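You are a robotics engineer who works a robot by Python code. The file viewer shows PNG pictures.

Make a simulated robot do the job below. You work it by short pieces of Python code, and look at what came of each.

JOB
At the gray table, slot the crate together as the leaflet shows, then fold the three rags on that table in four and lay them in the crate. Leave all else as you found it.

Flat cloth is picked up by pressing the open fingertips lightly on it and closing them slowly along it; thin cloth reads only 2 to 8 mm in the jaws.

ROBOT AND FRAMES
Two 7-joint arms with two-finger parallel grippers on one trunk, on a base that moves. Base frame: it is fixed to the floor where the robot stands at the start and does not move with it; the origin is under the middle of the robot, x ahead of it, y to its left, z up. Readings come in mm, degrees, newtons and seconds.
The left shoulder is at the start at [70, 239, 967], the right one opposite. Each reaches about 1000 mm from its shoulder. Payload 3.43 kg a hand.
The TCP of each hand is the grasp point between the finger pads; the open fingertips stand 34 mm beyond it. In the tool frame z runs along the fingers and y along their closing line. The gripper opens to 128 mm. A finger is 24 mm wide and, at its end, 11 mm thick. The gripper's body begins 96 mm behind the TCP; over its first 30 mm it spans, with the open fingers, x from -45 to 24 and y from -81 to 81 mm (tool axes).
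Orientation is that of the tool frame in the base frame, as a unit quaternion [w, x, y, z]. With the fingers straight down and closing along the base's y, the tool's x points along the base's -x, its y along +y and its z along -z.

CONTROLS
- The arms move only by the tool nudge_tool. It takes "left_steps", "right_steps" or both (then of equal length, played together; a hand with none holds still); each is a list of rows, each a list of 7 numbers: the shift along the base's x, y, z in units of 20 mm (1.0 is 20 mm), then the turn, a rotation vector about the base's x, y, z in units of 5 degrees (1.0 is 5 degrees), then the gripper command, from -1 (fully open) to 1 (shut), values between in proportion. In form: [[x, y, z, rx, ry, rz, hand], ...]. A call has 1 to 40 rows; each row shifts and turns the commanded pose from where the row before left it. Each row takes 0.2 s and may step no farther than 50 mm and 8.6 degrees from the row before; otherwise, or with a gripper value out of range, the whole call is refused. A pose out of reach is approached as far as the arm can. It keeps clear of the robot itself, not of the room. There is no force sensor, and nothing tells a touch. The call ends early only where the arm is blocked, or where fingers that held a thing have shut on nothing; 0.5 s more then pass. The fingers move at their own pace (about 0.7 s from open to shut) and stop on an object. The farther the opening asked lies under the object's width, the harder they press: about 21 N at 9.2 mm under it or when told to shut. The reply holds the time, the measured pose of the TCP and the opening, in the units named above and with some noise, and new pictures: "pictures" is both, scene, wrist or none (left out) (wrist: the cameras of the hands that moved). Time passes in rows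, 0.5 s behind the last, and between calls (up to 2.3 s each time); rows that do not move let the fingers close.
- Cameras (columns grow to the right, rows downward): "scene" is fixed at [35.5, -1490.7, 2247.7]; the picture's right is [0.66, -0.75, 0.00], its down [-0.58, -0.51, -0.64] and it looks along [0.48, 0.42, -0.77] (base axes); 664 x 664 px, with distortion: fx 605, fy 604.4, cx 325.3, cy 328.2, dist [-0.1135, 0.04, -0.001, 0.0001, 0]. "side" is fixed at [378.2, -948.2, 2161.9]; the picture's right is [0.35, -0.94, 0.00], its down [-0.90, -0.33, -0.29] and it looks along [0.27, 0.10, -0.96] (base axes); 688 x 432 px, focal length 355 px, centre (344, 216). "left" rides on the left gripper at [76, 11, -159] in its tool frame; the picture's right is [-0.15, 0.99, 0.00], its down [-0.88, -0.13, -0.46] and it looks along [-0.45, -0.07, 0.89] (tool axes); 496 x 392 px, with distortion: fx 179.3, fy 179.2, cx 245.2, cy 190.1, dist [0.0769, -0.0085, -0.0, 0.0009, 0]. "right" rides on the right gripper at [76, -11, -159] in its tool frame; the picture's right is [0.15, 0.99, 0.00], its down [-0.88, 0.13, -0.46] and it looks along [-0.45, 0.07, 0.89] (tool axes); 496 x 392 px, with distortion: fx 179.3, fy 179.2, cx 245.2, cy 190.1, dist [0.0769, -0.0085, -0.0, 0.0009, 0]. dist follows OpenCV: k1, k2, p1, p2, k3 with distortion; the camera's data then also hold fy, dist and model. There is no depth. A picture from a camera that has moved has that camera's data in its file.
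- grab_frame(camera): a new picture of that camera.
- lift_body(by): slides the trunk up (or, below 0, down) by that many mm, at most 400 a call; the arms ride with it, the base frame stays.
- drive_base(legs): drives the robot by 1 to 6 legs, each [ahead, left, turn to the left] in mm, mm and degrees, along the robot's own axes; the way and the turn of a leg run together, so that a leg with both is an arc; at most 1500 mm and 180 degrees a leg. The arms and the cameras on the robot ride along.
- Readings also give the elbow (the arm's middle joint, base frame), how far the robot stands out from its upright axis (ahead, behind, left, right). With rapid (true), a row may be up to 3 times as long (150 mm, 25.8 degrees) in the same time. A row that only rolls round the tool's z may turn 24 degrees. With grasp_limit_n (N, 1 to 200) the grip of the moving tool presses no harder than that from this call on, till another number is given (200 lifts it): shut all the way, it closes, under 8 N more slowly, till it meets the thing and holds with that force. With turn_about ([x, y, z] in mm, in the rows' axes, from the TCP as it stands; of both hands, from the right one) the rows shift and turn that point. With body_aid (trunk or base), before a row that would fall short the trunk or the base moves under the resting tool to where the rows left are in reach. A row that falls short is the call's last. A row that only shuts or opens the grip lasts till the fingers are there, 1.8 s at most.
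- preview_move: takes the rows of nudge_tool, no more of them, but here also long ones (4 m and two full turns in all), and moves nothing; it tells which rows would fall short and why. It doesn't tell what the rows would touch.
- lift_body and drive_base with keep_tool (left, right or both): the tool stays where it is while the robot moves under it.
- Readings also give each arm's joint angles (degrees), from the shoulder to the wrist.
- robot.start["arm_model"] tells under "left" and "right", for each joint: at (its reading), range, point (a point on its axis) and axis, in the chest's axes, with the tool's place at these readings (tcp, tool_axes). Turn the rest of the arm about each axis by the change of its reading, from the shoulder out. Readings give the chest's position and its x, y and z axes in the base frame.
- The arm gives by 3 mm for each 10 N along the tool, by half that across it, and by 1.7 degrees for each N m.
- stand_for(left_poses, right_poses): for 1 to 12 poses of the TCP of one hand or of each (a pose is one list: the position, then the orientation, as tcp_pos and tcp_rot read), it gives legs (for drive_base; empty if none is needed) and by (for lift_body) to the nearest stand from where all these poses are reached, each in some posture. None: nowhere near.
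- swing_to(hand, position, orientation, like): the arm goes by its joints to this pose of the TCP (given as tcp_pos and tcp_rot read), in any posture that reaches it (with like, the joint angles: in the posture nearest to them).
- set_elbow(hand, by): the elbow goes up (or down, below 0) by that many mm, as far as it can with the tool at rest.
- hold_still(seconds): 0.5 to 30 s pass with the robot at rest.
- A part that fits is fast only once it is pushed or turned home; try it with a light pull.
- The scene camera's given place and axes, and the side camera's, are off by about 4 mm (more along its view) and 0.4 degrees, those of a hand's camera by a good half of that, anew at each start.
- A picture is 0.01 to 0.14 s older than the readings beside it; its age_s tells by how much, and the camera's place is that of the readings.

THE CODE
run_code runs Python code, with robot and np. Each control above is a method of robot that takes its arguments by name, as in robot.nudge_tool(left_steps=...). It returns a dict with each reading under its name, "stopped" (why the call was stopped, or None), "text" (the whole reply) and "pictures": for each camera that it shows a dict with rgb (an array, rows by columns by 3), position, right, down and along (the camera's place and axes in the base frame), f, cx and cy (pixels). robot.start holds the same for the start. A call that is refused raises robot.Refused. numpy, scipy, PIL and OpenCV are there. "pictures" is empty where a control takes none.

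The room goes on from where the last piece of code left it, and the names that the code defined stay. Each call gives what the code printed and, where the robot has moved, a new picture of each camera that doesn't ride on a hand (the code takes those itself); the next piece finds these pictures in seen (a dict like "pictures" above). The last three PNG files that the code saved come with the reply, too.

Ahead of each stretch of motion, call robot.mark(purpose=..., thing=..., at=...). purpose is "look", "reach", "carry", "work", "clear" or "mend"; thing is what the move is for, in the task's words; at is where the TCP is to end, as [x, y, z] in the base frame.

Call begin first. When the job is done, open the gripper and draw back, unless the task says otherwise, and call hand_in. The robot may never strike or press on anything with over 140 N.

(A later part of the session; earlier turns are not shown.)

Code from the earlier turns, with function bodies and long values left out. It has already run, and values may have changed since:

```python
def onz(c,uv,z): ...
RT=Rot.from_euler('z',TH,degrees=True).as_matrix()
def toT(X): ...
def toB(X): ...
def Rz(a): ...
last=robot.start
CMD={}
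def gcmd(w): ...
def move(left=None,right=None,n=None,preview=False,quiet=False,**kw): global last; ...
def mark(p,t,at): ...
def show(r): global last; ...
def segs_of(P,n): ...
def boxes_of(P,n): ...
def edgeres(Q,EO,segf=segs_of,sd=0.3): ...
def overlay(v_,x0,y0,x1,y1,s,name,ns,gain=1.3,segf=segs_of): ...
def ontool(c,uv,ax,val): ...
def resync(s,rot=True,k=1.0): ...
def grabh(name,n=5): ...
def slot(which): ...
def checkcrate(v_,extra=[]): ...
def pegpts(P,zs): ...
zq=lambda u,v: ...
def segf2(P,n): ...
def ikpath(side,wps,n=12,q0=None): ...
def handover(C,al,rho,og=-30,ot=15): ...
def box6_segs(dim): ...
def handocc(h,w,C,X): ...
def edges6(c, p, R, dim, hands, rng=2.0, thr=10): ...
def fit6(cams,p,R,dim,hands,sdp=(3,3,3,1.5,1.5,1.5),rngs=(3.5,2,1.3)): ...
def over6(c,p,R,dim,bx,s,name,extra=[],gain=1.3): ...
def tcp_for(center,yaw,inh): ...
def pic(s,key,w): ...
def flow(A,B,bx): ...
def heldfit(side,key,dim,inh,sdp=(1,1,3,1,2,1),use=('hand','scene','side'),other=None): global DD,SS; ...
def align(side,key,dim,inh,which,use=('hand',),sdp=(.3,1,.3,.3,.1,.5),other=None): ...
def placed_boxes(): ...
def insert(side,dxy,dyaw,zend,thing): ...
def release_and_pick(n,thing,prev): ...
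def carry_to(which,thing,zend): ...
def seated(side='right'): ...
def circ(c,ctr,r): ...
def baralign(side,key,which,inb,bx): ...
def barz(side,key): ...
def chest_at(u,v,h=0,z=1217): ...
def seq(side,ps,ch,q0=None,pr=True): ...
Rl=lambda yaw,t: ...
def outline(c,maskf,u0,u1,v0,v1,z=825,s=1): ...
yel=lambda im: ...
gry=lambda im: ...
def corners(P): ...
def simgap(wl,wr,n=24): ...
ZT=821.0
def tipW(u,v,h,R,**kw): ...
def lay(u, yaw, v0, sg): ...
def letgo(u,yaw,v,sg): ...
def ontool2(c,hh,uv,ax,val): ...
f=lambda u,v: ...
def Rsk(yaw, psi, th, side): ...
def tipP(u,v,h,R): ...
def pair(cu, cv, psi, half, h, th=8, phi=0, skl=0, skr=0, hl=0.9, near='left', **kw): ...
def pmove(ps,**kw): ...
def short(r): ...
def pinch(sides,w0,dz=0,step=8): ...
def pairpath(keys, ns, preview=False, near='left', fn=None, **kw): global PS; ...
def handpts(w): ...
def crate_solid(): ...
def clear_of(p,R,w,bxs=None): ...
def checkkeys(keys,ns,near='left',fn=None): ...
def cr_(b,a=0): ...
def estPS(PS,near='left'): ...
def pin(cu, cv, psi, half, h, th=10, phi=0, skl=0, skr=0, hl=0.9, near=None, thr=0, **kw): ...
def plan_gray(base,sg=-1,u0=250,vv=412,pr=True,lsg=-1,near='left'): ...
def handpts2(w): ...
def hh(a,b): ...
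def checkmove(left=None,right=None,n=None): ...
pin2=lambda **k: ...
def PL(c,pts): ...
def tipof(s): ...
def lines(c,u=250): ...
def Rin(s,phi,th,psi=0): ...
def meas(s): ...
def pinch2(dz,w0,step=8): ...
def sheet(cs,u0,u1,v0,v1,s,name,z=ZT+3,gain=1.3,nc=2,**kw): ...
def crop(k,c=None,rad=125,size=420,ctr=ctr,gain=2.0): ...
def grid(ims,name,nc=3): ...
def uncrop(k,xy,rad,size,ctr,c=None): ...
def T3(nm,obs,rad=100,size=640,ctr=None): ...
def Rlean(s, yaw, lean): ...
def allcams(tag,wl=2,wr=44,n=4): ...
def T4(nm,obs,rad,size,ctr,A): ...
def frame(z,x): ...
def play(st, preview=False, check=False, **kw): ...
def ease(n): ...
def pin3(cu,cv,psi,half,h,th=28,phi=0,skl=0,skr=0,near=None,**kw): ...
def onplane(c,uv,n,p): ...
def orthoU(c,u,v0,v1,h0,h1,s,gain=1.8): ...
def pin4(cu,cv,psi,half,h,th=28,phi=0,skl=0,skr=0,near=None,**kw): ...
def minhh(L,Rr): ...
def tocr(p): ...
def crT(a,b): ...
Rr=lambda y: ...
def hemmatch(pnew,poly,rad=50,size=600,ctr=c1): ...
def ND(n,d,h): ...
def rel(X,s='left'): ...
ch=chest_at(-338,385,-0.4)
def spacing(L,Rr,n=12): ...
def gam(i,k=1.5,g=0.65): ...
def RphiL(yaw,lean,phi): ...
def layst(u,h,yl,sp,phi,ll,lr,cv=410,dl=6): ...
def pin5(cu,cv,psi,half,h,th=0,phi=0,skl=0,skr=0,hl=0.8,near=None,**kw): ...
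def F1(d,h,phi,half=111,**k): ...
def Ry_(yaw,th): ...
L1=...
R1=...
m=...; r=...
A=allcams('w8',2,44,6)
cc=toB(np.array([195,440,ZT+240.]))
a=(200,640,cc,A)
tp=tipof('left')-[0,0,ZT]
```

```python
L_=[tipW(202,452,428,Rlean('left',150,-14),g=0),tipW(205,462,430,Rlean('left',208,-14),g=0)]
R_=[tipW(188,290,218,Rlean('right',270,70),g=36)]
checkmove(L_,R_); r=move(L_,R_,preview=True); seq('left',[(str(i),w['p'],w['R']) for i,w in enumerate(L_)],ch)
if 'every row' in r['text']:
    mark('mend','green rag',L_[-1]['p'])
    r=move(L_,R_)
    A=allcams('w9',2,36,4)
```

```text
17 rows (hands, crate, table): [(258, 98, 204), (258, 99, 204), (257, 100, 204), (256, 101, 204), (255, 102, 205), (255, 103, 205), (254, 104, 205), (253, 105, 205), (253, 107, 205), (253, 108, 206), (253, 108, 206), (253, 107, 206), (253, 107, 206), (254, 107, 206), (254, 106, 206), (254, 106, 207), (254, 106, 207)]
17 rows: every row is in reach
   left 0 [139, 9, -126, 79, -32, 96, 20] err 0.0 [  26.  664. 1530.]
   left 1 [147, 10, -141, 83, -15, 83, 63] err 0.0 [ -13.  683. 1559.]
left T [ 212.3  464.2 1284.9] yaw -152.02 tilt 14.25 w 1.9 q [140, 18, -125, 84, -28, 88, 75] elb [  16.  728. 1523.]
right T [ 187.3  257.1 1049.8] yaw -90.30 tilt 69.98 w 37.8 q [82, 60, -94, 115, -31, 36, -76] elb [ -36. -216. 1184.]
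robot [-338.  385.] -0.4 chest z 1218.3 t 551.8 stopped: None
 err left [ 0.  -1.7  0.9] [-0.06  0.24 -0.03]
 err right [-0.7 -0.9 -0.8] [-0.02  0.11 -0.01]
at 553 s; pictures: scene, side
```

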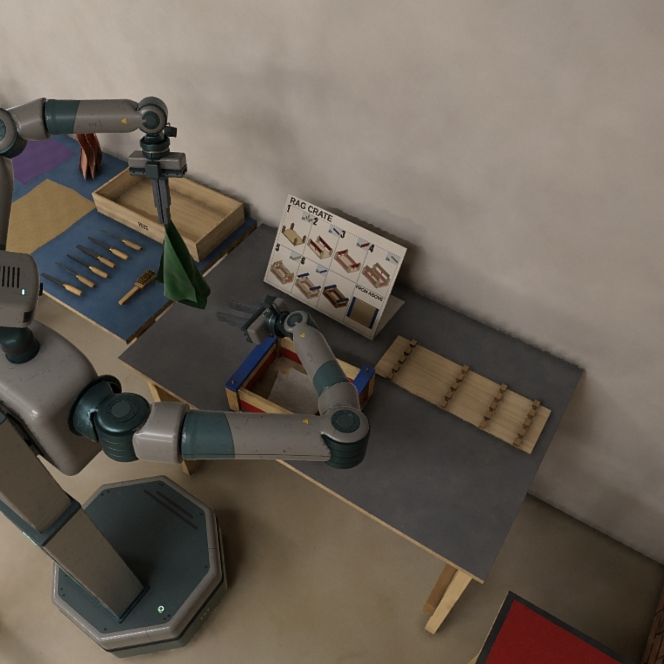

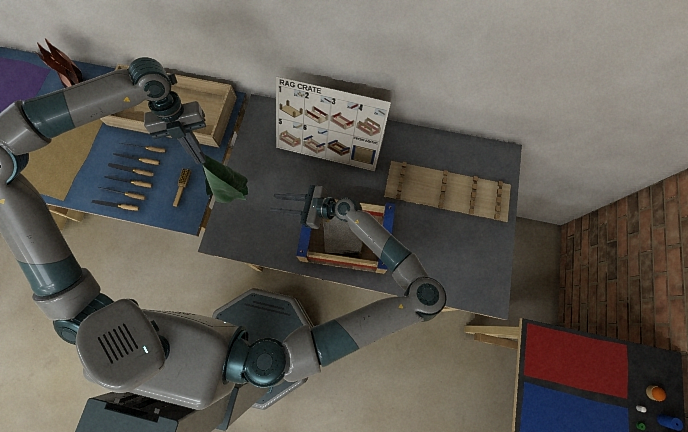

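```python
A=allcams('v0',2,36,4)
A=allcams('v0',2,36,5)
cc=toB(np.array([205,420,ZT+220.]))
grid([gam(crop(k,A[k],130,600,cc,1.0),g_,0.7) for k,g_ in zip('LRSD',(1.1,1.4,1.6,1.6))],'a.png',2)
```

```text
at 554 s; pictures: a.png
```

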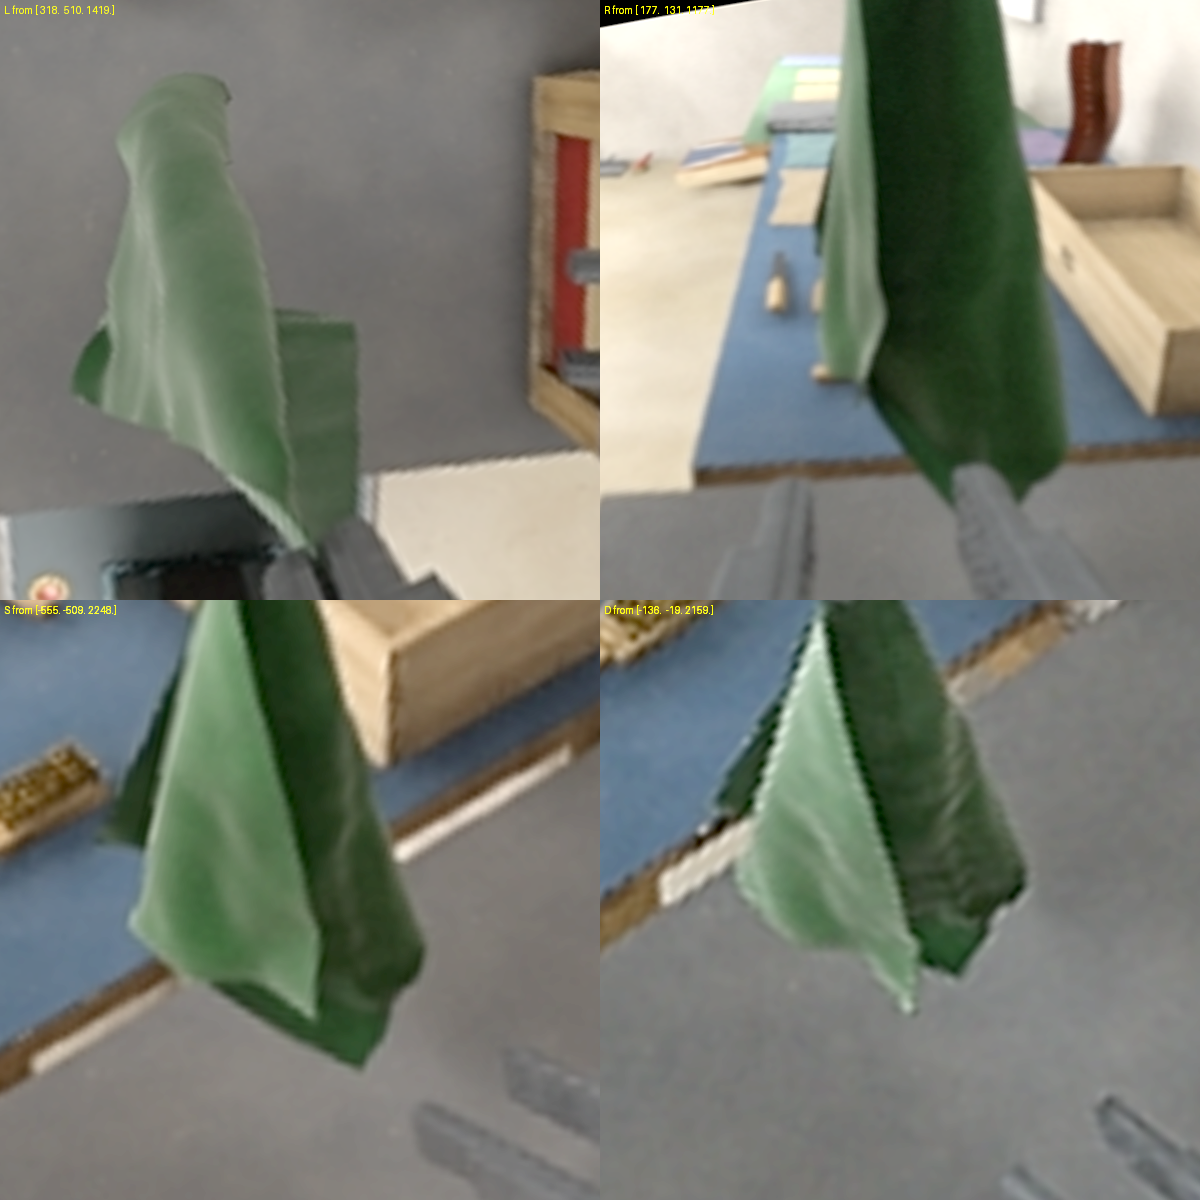

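```python
a=(130,600,cc,A); tp=tipof('left')-[0,0,ZT]
for nm,o in(('Qa',[('S',(315,418)),('D',(312,412)),('R',(258,403)),('L',(355,322))]),('kink',[('S',(318,345)),('D',(318,355)),('R',(285,320))]),('edge',[('S',(255,380)),('D',(258,352))]),('edge',[('S',(255,380)),('D',(258,352)),('R',(262,380))]),('edge2',[('S',(195,380)),('D',(205,345)),('R',(228,375))])):
    X=T4(nm,o,*a); print('    dist',np.linalg.norm(X-tp).round())
```

```text
Qa [184. 385. 190.] [[-0.3, -0.4], [0.0, 0.2], [-0.4, 0.4], [0.5, -0.4]]
    dist 253.0
kink [195. 394. 222.] [[0.2, -0.7], [-0.0, -0.1], [-1.4, 0.9]]
    dist 219.0
edge [188. 430. 173.] [[0.2, -0.0], [-0.1, 0.1]]
    dist 260.0
edge [188. 429. 175.] [[0.2, -0.2], [-0.1, 0.1], [-0.3, 0.2]]
    dist 258.0
edge2 [172. 450. 166.] [[0.7, -0.0], [-0.4, 0.3], [0.1, -0.1]]
    dist 266.0
at 554 s; pictures: none, as the robot has not moved
```

```python
RR=Rlean('right',268,69); Rt=RT.T@RR; g=32
tg=np.array([187.5,385,190.])+Rt[:,2]*22+Rt[:,0]*9
wp=[tipW(*(tg-Rt[:,2]*50),RR,g=g,sp=28),tipW(*tg,RR,g=g,sp=16)]
checkmove(right=wp); r=move(right=wp,preview=True); seq('right',[(str(i),w['p'],w['R']) for i,w in enumerate(wp)],ch)
if 'every row' in r['text']:
    mark('reach','green rag corner',wp[-1]['p'])
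    r=move(right=wp)
    A=allcams('v1',2,g,3)
    c2=toB(tg+[0,0,ZT])
    grid([gam(crop(k,A[k],55,500,c2,1.0),1.5,0.7) for k in 'LRSD'],'a.png',2)
```

```text
7 rows (hands, crate, table): [(247, 103, 205), (236, 101, 201), (227, 98, 197), (212, 97, 192), (200, 98, 187), (189, 100, 182), (185, 99, 179)]
7 rows: every row is in reach
   right 0 [86, 53, -100, 118, -36, 24, -68] err 0.0 [  12. -176. 1194.]
   right 1 [86, 46, -104, 117, -38, 17, -66] err 0.0 [  46. -143. 1191.]
left T [ 212.7  465.3 1285. ] yaw -152.15 tilt 14.20 w 1.9 q [140, 18, -125, 84, -28, 88, 75] elb [  16.  728. 1523.]
right T [ 186.8  376.3 1022.9] yaw -92.19 tilt 69.18 w 33.8 q [87, 46, -104, 118, -40, 16, -65] elb [  47. -146. 1193.]
robot [-338.  385.] -0.4 chest z 1218.2 t 555.6 stopped: None
 err right [-0.4 -0.7 -0.8] [ 0.18 -0.01 -0.2 ]
at 556 s; pictures: scene, side, a.png
```

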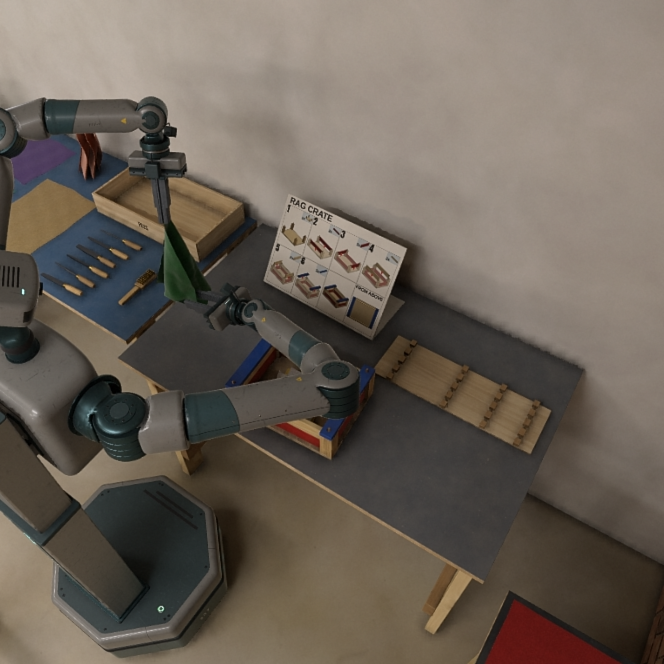

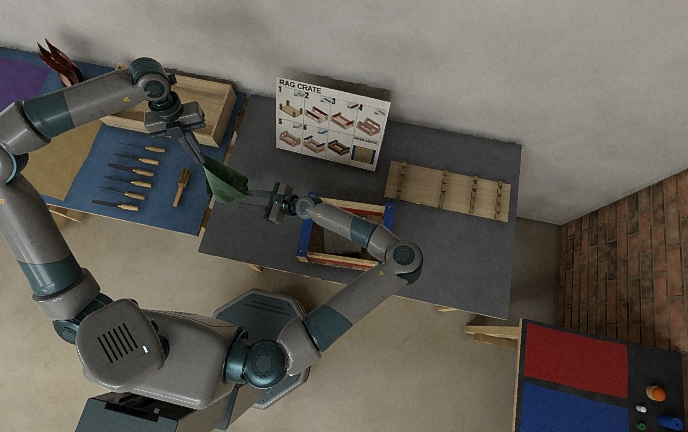

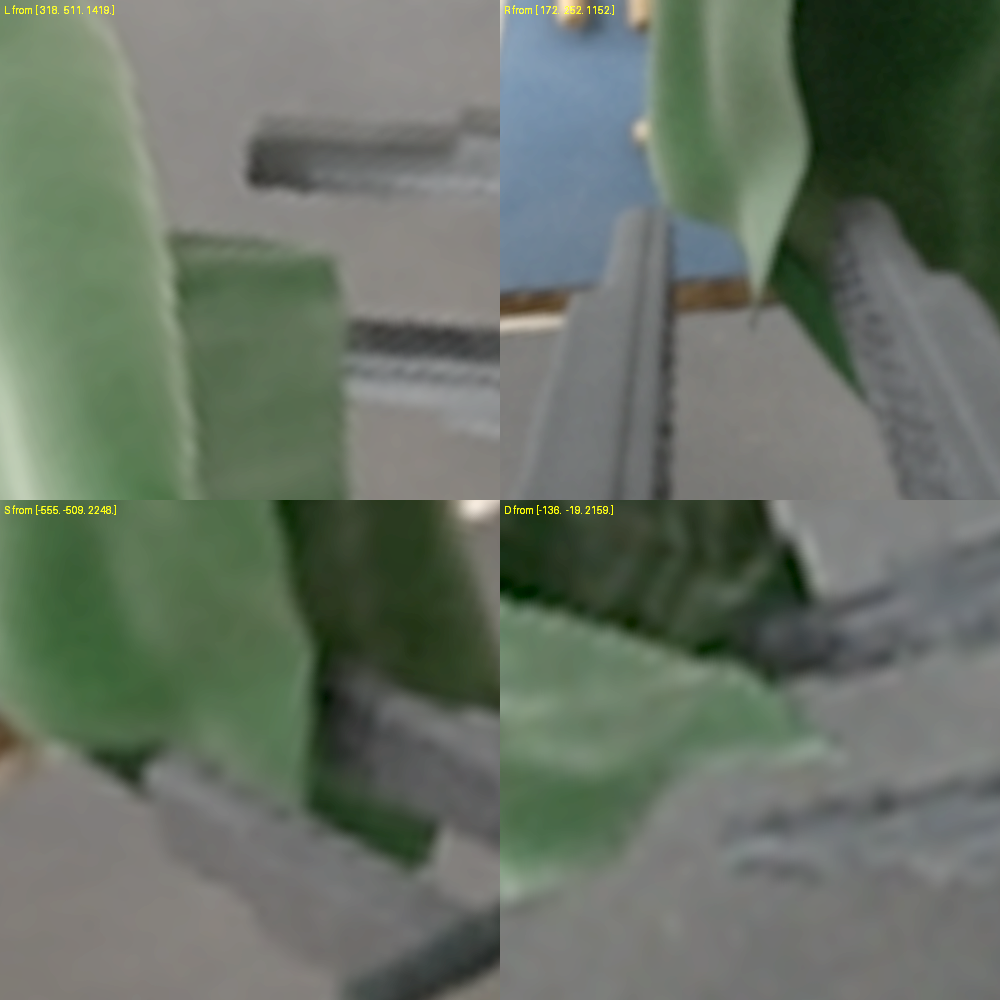

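```python
r=robot.nudge_tool(right_steps=[[0,0,0,0,0,0,gcmd(18)],[0,0,0,0,0,0,1.0]]); CMD['right']['g']=0.; show(r)
Ls=[tipW(195,488,400,Rlean('left',215,-13),g=0),tipW(165,518,345,Rlean('left',228,-11),g=0),tipW(130,530,290,Rlean('left',242,-10),g=0)]
Rs=[tipW(175,365,205,Rlean('right',268,52),g=0),tipW(152,312,245,Rlean('right',269,26),g=0),tipW(130,292,284,Rlean('right',270,2),g=0)]
spacing(Ls,Rs); m=minhh(Ls,Rs); print(m); checkmove(Ls,Rs); r2=move(Ls,Rs,preview=True)
q=seq('left',[(str(i),w['p'],w['R']) for i,w in enumerate(Ls)],ch)
q=seq('right',[(str(i),w['p'],w['R']) for i,w in enumerate(Rs)],ch)
kw_=[k for k in last if k.startswith('right') and ('open' in k or 'width' in k or 'grip' in k)][0]; print(kw_,last[kw_])
if m>30 and 'every row' in r2['text'] and last[kw_]>1.0:
    mark('work','green rag',Rs[-1]['p'])
    r=move(Ls,Rs,n=13)
    A=allcams('v2',2,2,4)
    cc=toB(np.array([130,412,ZT+165.]))
    grid([gam(crop(k,A[k],190,600,cc,1.0),1.3) for k in 'LRSD'],'a.png',2)
```

```text
left T [ 212.7  465.1 1285. ] yaw -152.15 tilt 14.20 w 1.9 q [140, 18, -125, 84, -28, 88, 75] elb [  16.  728. 1523.]
right T [ 186.5  376.3 1023.1] yaw -92.45 tilt 69.19 w 1.9 q [87, 46, -104, 118, -40, 16, -65] elb [  47. -146. 1192.]
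robot [-338.  385.] -0.4 chest z 1218.2 t 556.8 stopped: None
[240, 233, 227, 223, 221, 221, 222, 225, 227, 230, 235, 238]
110.74036428539104
10 rows (hands, crate, table): [(182, 109, 183), (182, 125, 190), (184, 148, 200), (177, 167, 211), (162, 164, 223), (150, 164, 237), (138, 168, 250), (126, 174, 263), (117, 183, 277), (111, 188, 284)]
10 rows: every row is in reach
   left 0 [141, 22, -129, 91, -30, 81, 81] err 0.0 [   6.  759. 1521.]
   left 1 [145, 26, -136, 106, -33, 68, 95] err 0.0 [ -21.  793. 1528.]
   left 2 [149, 26, -144, 119, -36, 53, 110] err 0.0 [ -40.  797. 1539.]
   right 0 [112, 44, -123, 121, -46, 20, -48] err 0.0 [  39. -132. 1323.]
   right 1 [135, 34, -134, 123, -48, 37, -32] err 0.0 [   7.  -71. 1463.]
   right 2 [145, 19, -134, 119, -45, 54, -26] err 0.0 [ -16.   29. 1544.]
right_gripper_width 1.9
left T [ 133.2  534.8 1145.5] yaw -118.08 tilt 10.38 w 1.9 q [139, 37, -127, 120, -49, 64, 123] elb [ -14.  853. 1476.]
right T [ 129.2  291.3 1138.5] yaw -90.17 tilt 2.35 w 1.9 q [140, 22, -126, 120, -51, 59, -19] elb [   1.   -0. 1519.]
robot [-338.  385.] -0.4 chest z 1217.9 t 560.1 stopped: None
 err left [ 0.5 -0.4  1. ] [-0.34  0.17 -0.07]
 err right [-0.8  0.4 -0.5] [ 0.35 -0.08 -0.17]
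at 562 s; pictures: scene, side, a.png
```

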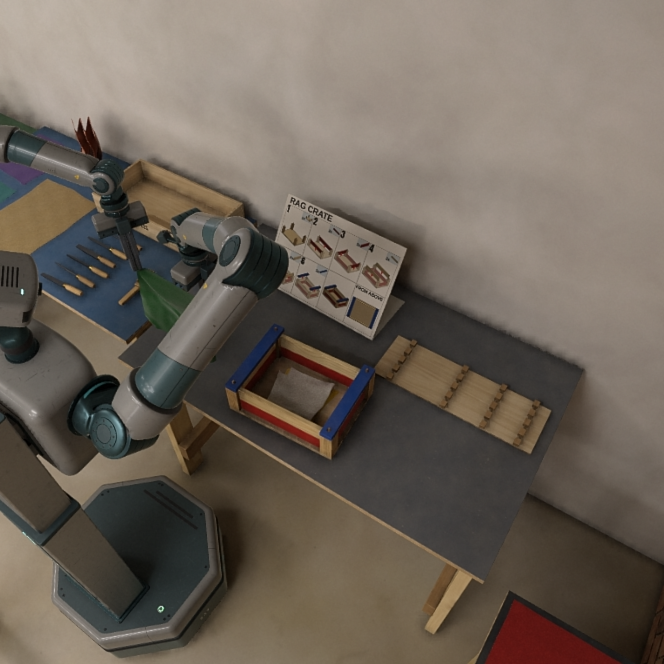

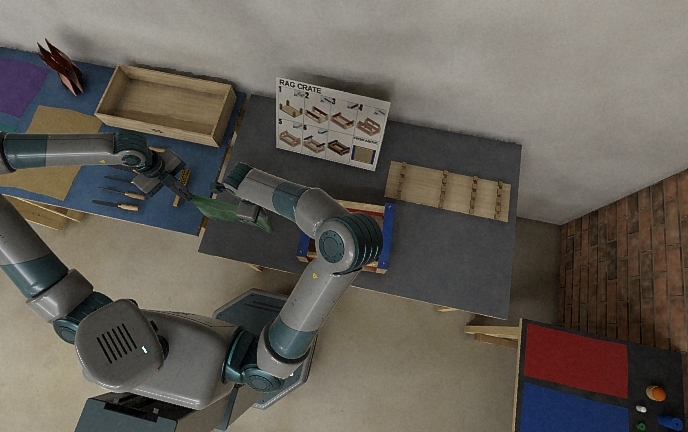

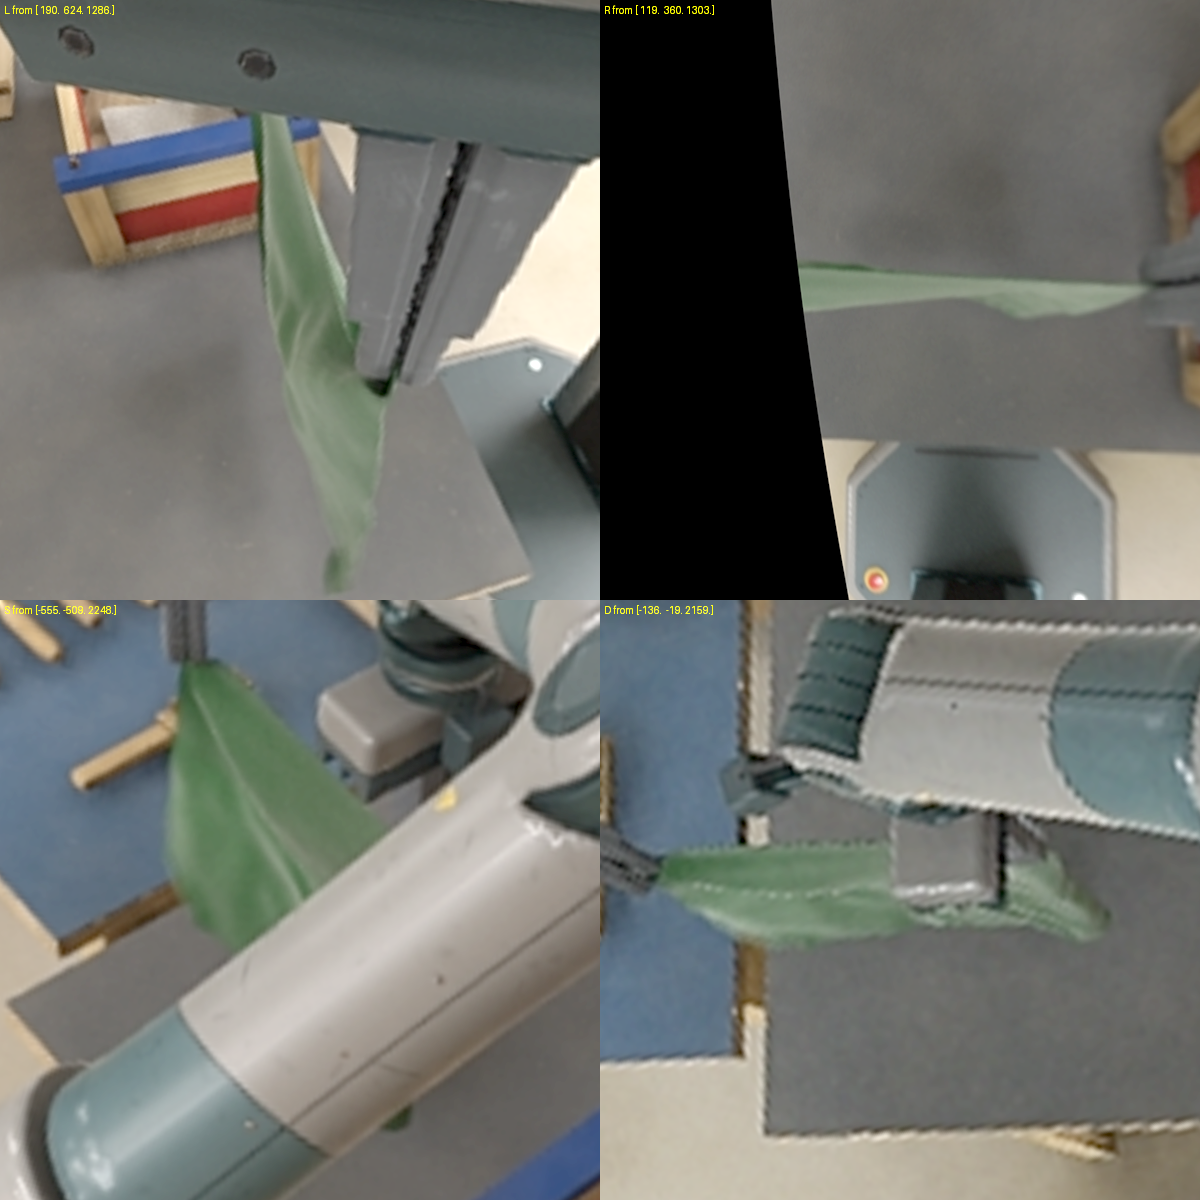

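```python
K2_=[layst(122,256,248,240,0,-11,0,cv=410,dl=3),layst(148,228,255,241,0,-12,-2,cv=409,dl=2),layst(203,186,265,243,-2,-13,-4,cv=408,dl=1),layst(256,138,274,245,-5,-14,-6,cv=407,dl=0),layst(318,80,281,246,-8,-15,-7,cv=406,dl=0),layst(368,38,283,246,-10,-15,-8,cv=405,dl=0)]
L_=[k[0] for k in K2_]; R_=[k[1] for k in K2_]
spacing(L_,R_); print(minhh(L_,R_)); checkmove(L_,R_); r=move(L_,R_,preview=True)
if 'every row' in r['text']:
    mark('carry','green rag',R_[-1]['p'])
    r=move(L_,R_,n=14)
    A=allcams('v3',2,2,4)
    sheet([A[k] for k in 'SDRL'],60,460,220,620,1.5,'a.png',gain=1.5)
```

```text
[239, 241, 242, 243, 243, 244, 245, 245, 246, 246, 246, 246]
105.04421165454283
11 rows (hands, crate, table): [(112, 171, 265), (111, 144, 234), (111, 124, 211), (111, 106, 189), (112, 89, 165), (111, 76, 141), (110, 69, 116), (109, 68, 91), (108, 74, 67), (106, 88, 44), (105, 96, 33)]
11 rows: every row is in reach
left T [371.  535.4 892.3] yaw -74.54 tilt 16.47 w 1.9 q [99, 24, -127, 70, -50, 60, 134] elb [ 135.  765. 1265.]
right T [372.6 287.3 890.8] yaw -88.64 tilt 12.55 w 1.9 q [96, 5, -125, 56, -62, 78, -48] elb [ 157.  128. 1248.]
robot [-338.  385.] -0.4 chest z 1218.9 t 565.0 stopped: None
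 err left [-0.8 -1.2  0.6] [-0.45  0.2   0.01]
 err right [-1.3  0.6 -1.4] [ 0.39  0.01 -0.04]
at 565 s; pictures: scene, side, a.png
```

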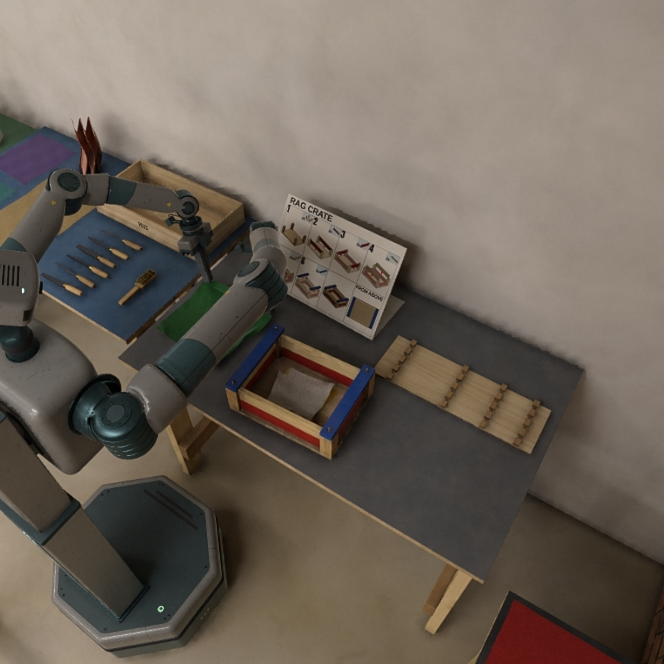

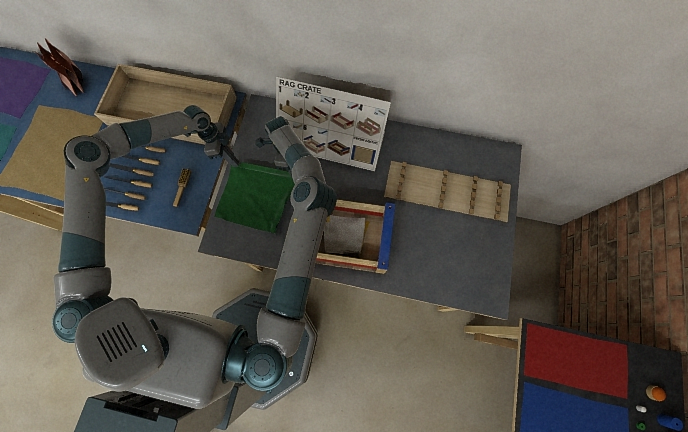

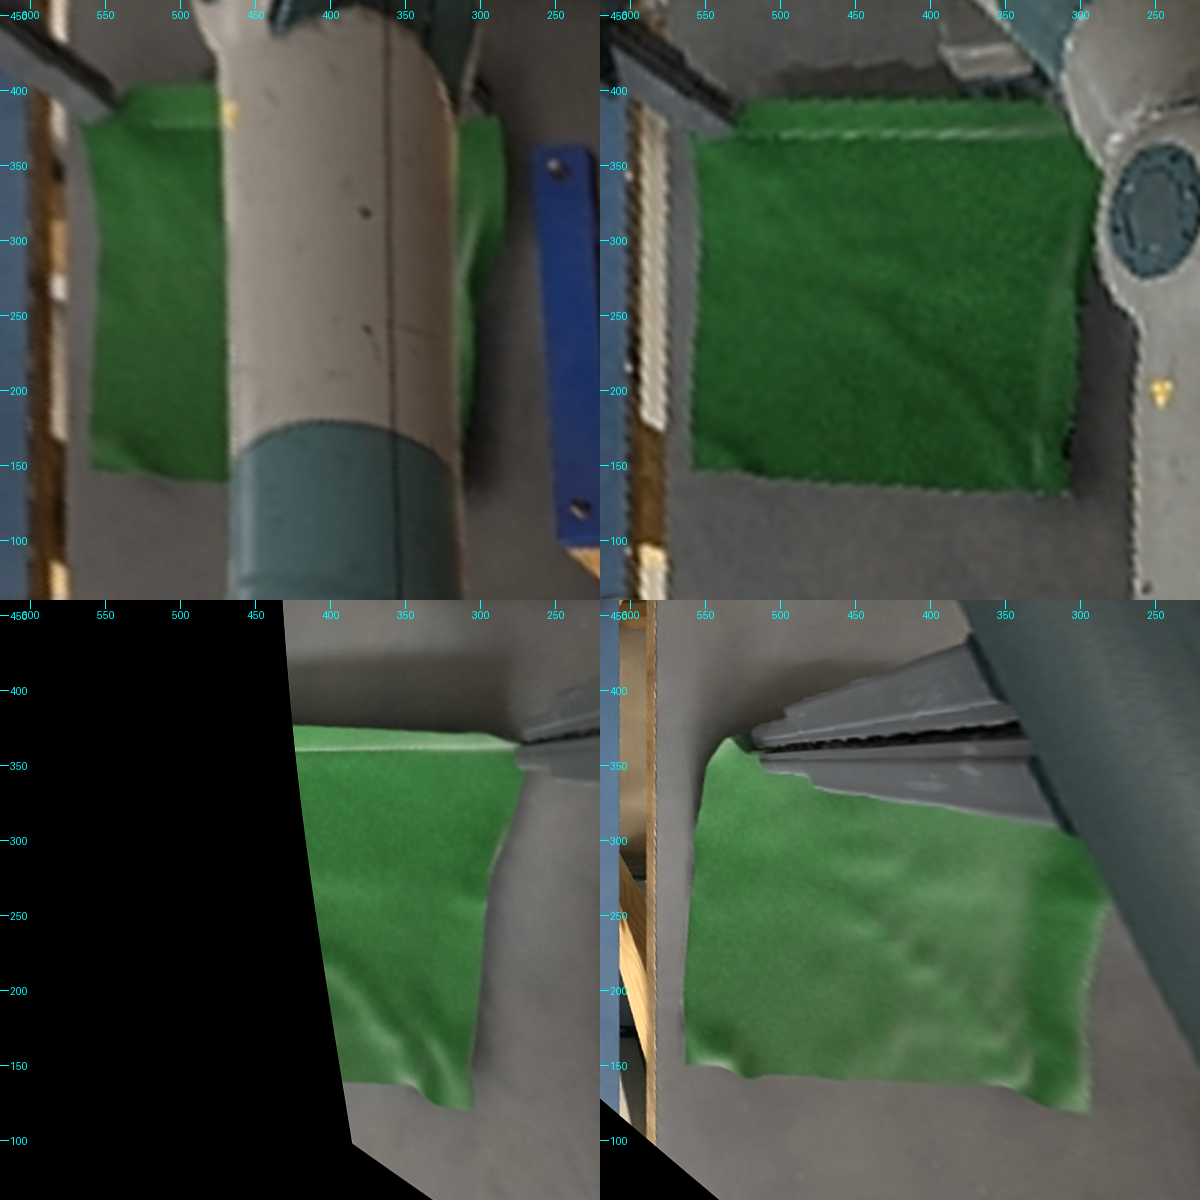

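```python
A=allcams('v4',2,2,8)
c2=toB(np.array([220,315,ZT+8.]))
grid([gam(crop(k,A[k],120,600,c2,1.0),1.6,0.8) for k in 'LRSD'],'a.png',2)
```

```text
at 565 s; pictures: a.png
```

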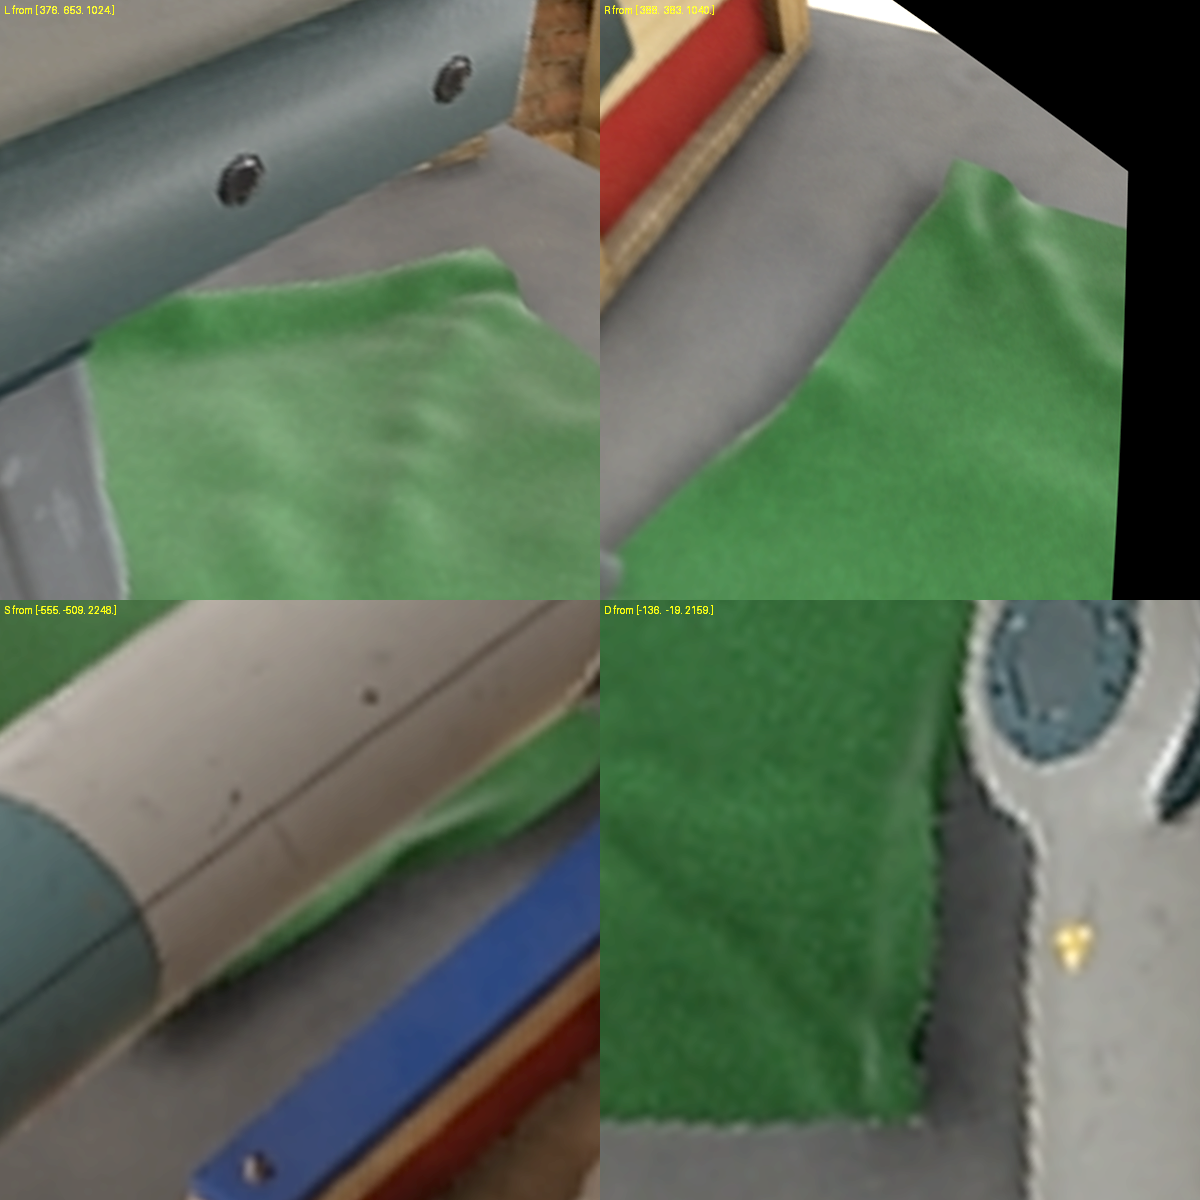

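```python
a=(120,600,c2,A)
T4('near corner',[('L',(483,248)),('R',(357,160)),('D',(320,520))],*a)
T4('kink',[('L',(175,293)),('R',(220,362))],*a)
T4('foot',[('L',(528,310)),('R',(428,203))],*a)
def on(k,xy,h):
    c_,px=uncrop(k,xy,120,600,c2,A[k]); return (toT(onz(c_,px,ZT+h).reshape(-1,3)[0])-[0,0,ZT]).round()
for xy in[(175,405),(235,378),(330,320),(440,262),(520,225),(595,172)]: print('S low boundary',xy,on('S',xy,1))
for xy in[(320,520),(320,440),(335,330),(340,215),(355,150)]: print('D boundary',xy,on('D',xy,1),on('D',xy,14))
for xy in[(357,160),(335,205),(280,280),(220,362),(185,405),(100,475)]: print('R boundary',xy,on('R',xy,1),on('R',xy,14))
```

```text
near corner [129. 307.  10.] [[0.5, 0.1], [0.1, 0.5], [-0.3, 0.1]]
kink [266. 303.  16.] [[-0.8, 0.3], [1.4, 0.0]]
foot [131. 345.  -3.] [[0.5, -0.2], [-1.1, -0.2]]
S low boundary (175, 405) [152. 314.   1.]
S low boundary (235, 378) [178. 308.   1.]
S low boundary (330, 320) [226. 303.   1.]
S low boundary (440, 262) [279. 294.   1.]
S low boundary (520, 225) [316. 286.   1.]
S low boundary (595, 172) [358. 285.   1.]
D boundary (320, 520) [131. 308.   1.] [129. 305.  14.]
D boundary (320, 440) [164. 308.   1.] [161. 305.  14.]
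D boundary (335, 330) [208. 302.   1.] [205. 299.  14.]
D boundary (340, 215) [256. 300.   1.] [252. 297.  14.]
D boundary (355, 150) [283. 294.   1.] [279. 291.  14.]
R boundary (357, 160) [118. 305.   1.] [135. 309.  14.]
R boundary (335, 205) [154. 306.   1.] [168. 311.  14.]
R boundary (280, 280) [207. 301.   1.] [218. 306.  14.]
R boundary (220, 362) [255. 296.   1.] [263. 302.  14.]
R boundary (185, 405) [277. 293.   1.] [284. 298.  14.]
R boundary (100, 475) [313. 279.   1.] [317. 286.  14.]
at 565 s; pictures: none, as the robot has not moved
```

```python
def lay2(ul,ur,cv,h,phi,sp=246,yl=284): return tipW(ul,cv+sp/2,h,RphiL(yl,-15,phi),g=0,sp=14),tipW(ur,cv-sp/2,h,RphiL(270,-8,phi),g=0,sp=14)
K=[lay2(392,386,412,22,-10),lay2(425,419,432,13,-6)]
L_=[k[0] for k in K]; R_=[k[1] for k in K]
checkmove(L_,R_); r=move(L_,R_,preview=True)
if 'every row' in r['text']:
    mark('carry','green rag',R_[-1]['p'])
    r=move(L_,R_)
    A=allcams('v5',2,2,4)
    sheet([A[k] for k in 'SDRL'],90,490,220,620,1.5,'a.png',gain=1.5)
```

```text
6 rows (hands, crate, table): [(105, 101, 29), (104, 107, 22), (104, 113, 17), (104, 120, 13), (104, 128, 10), (105, 132, 9)]
6 rows: every row is in reach
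left T [427.  563.  868.1] yaw -74.46 tilt 15.37 w 1.9 q [94, 21, -125, 56, -50, 61, 126] elb [ 143.  747. 1229.]
right T [422.7 315.3 866.4] yaw -89.24 tilt 9.77 w 1.9 q [90, -4, -125, 34, -64, 80, -57] elb [ 155.  196. 1197.]
robot [-338.  385.] -0.4 chest z 1218.9 t 566.9 stopped: None
 err left [ 0.6 -0.6  1.2] [-0.65  0.06  0.01]
 err right [ 0.2  1.6 -1.1] [ 0.46  0.24 -0.11]
at 567 s; pictures: scene, side, a.png
```

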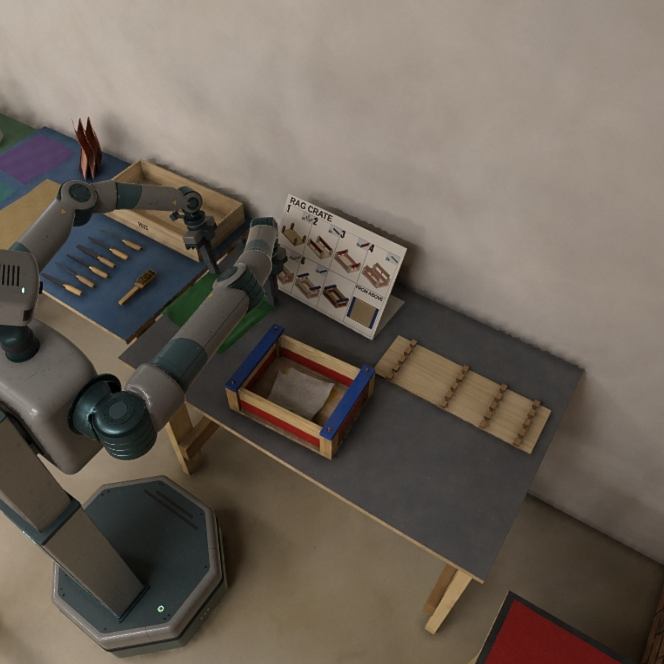

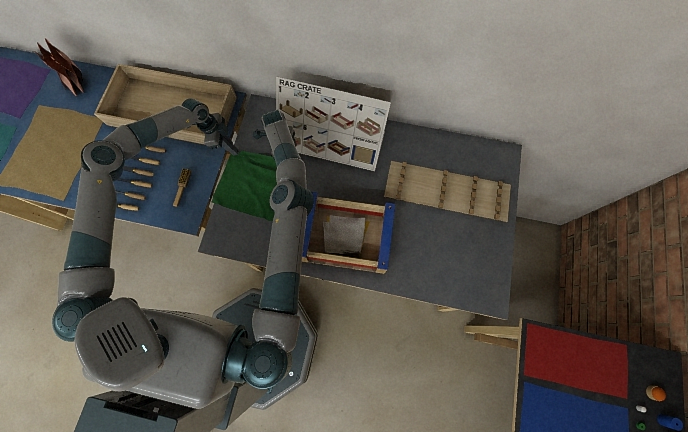

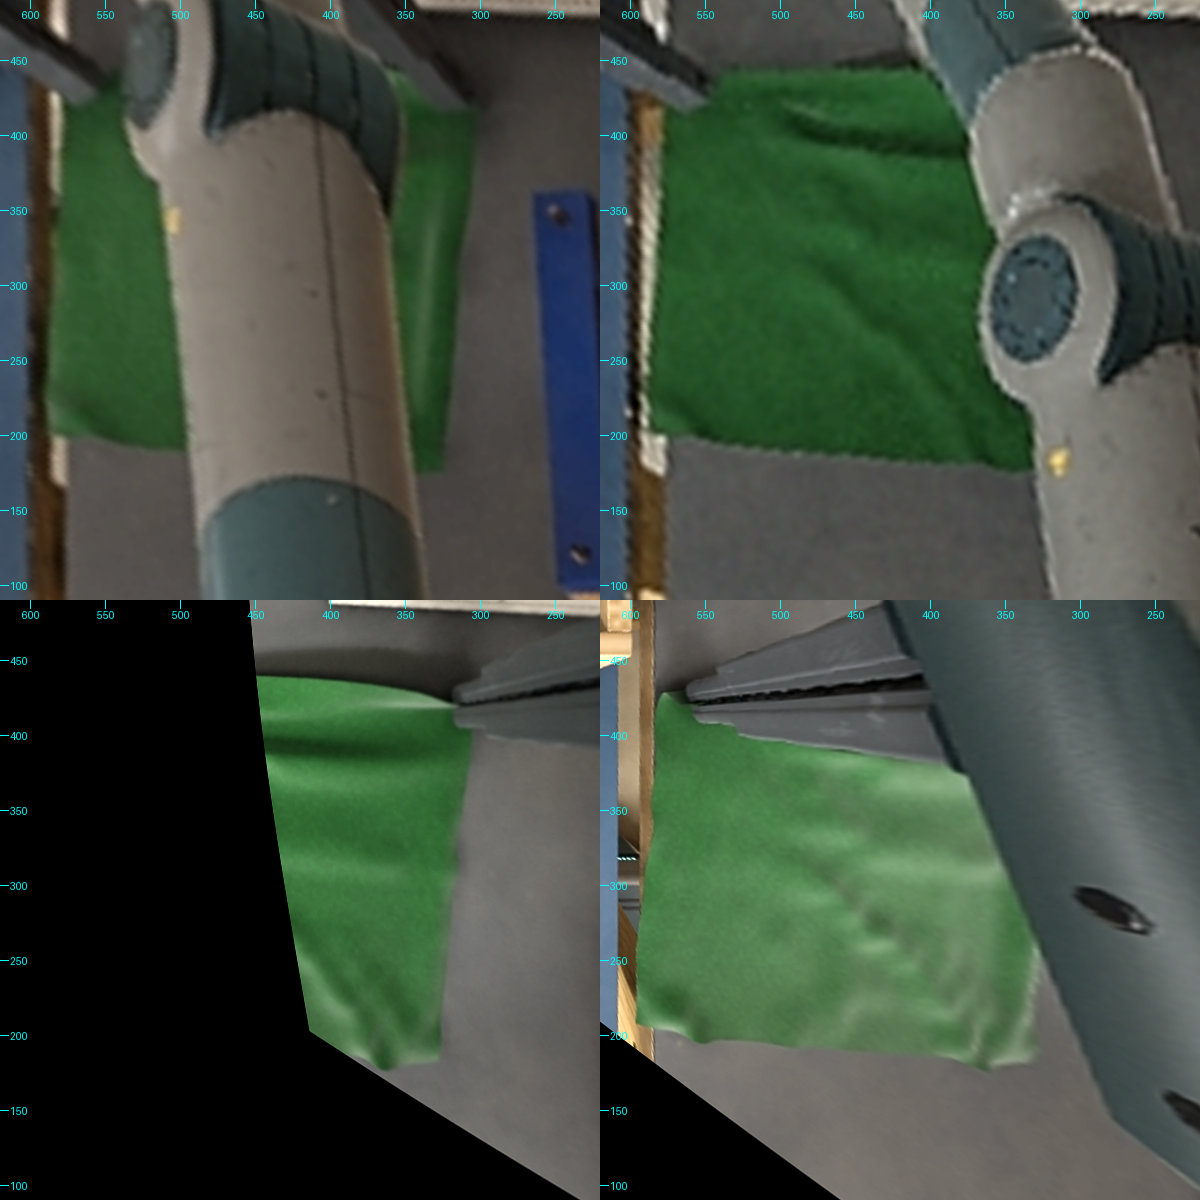

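```python
end=pin5(319,445,-4.6,110,48,g=52)
L_=[tipW(429,555,14,RphiL(284,-15,-6),g=20,sp=4,blend=2),tipW(448,555,20,RphiL(281,-11,-3),g=22,sp=12,blend=6),tipW(456,555,48,RphiL(277,-6,1),g=24,sp=22,blend=15),tipW(392,554,72,RphiL(269,-1,1),g=44),end['left']]
R_=[tipW(423,309,14,RphiL(270,-8,-6),g=20,sp=4,blend=2),tipW(440,309,20,RphiL(270,-6,-1),g=22,sp=12,blend=6),tipW(446,311,48,RphiL(269,-3,2),g=24,sp=22,blend=15),tipW(380,325,72,RphiL(267,0,1),g=44),end['right']]
print(minhh(L_,R_)); checkmove(L_,R_); r=move(L_,R_,preview=True)
if 'every row' in r['text']:
    mark('clear','green rag',R_[-1]['p'])
    r=move(L_,R_)
    A=allcams('v6',52,52,4)
    sheet([A[k] for k in 'SDRL'],120,520,240,640,1.5,'a.png',gain=1.5)
```

```text
68.00029411701085
9 rows (hands, crate, table): [(105, 133, 9), (104, 135, 11), (104, 135, 15), (104, 138, 29), (95, 134, 50), (86, 127, 63), (77, 118, 64), (71, 114, 53), (68, 111, 48)]
9 rows: every row is in reach
left T [327.9 553.4 905.3] yaw -94.63 tilt 0.57 w 53.0 q [104, 26, -126, 88, -74, 61, 140] elb [ 124.  779. 1299.]
right T [309.4 336.4 902.5] yaw -94.64 tilt 0.11 w 50.2 q [104, 11, -126, 85, -70, 59, -22] elb [ 146.   85. 1305.]
robot [-338.  385.] -0.4 chest z 1219.1 t 570.1 stopped: None
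 err left [ 0.1 -1.3  1.5] [-0.36  0.45 -0.04]
 err right [-0.7  1.  -0.5] [ 0.09  0.07 -0.04]
at 570 s; pictures: scene, side, a.png
```

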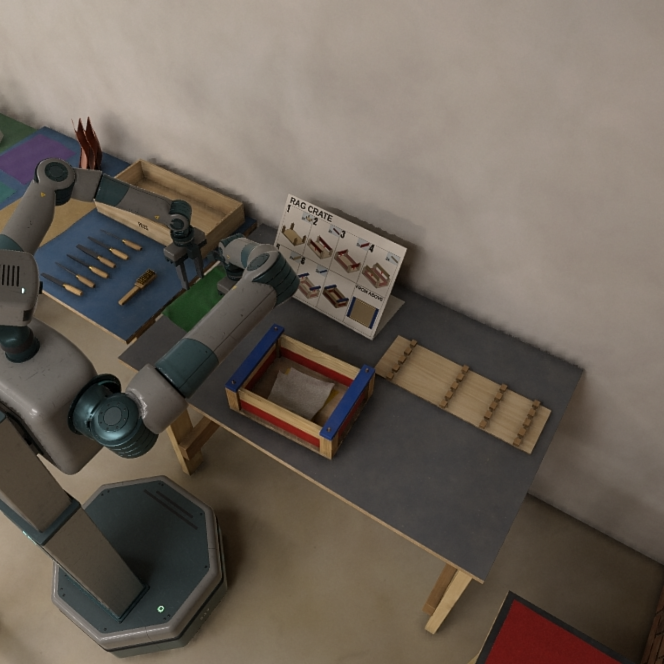

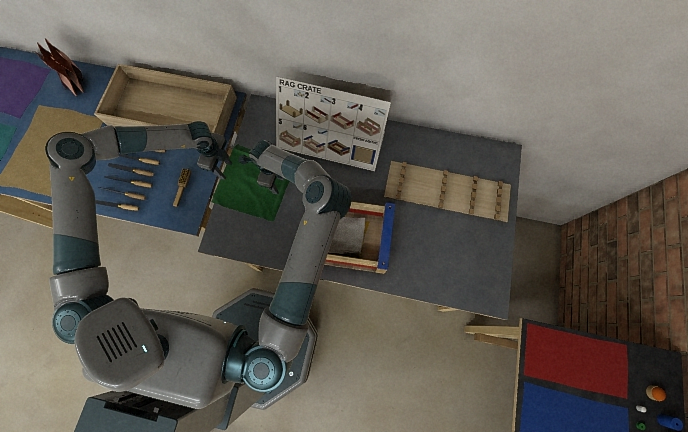

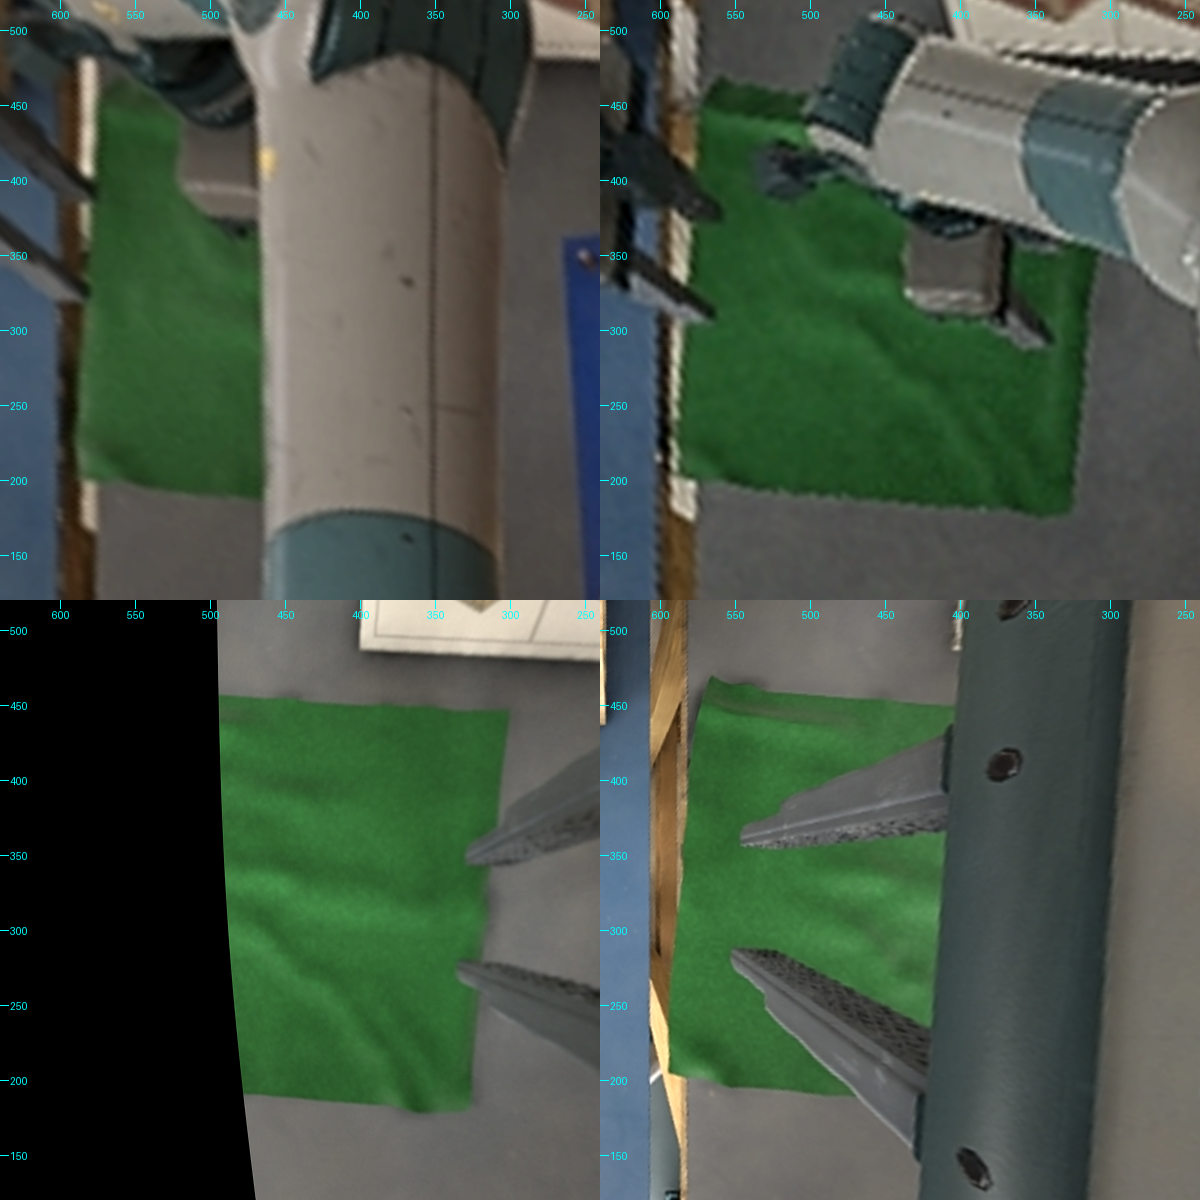

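```python
cu,cv,psi=323.3,447.5,-4.6
m0={s:meas(s)-CMD[s]['p'] for s in('left','right')}; print(m0)
k=pin5(cu,cv,psi,107.5,2,g=52,sp=18)
for s,zc in(('left',855.45),('right',854.6)): k[s]['p'][2]=zc-0.7-m0[s][2]; k[s]['p'][:2]-=0.6*m0[s][:2]
mark('reach','green rag',k['right']['p'])
r=pmove([k],n=5)
for s in m0: print(s,meas(s).round(2),'held up by',(meas(s)-CMD[s]['p']-m0[s]).round(2))
A=allcams('v7',52,52,2)
sheet([A[k] for k in 'RL'],150,490,270,610,1.8,'a.png',gain=1.5,z=ZT+2)
```

```text
{'left': array([-1.53421195, -1.27197738,  1.52919332]), 'right': array([-0.74973115,  0.89228578, -0.47942913])}
left T [332.7 554.  855.4] yaw -94.64 tilt 0.11 w 49.9 q [100, 24, -127, 85, -77, 58, 140] elb [ 133.  770. 1267.]
right T [314.7 340.2 854.5] yaw -94.64 tilt 0.11 w 50.2 q [99, 9, -127, 81, -73, 57, -22] elb [ 153.   97. 1269.]
robot [-338.  385.] -0.4 chest z 1219.2 t 571.9 stopped: None
 err left [-0.1 -1.4  2.2] [-0.07  0.09 -0.04]
 err right [-0.4  0.4  0.1] [ 0.09  0.07 -0.04]
left [331.41 554.11 855.41] held up by [ 0.1  -0.04  0.66]
right [314.68 340.14 854.62] held up by [ 0.3  -0.56  0.72]
at 572 s; pictures: scene, side, a.png
```

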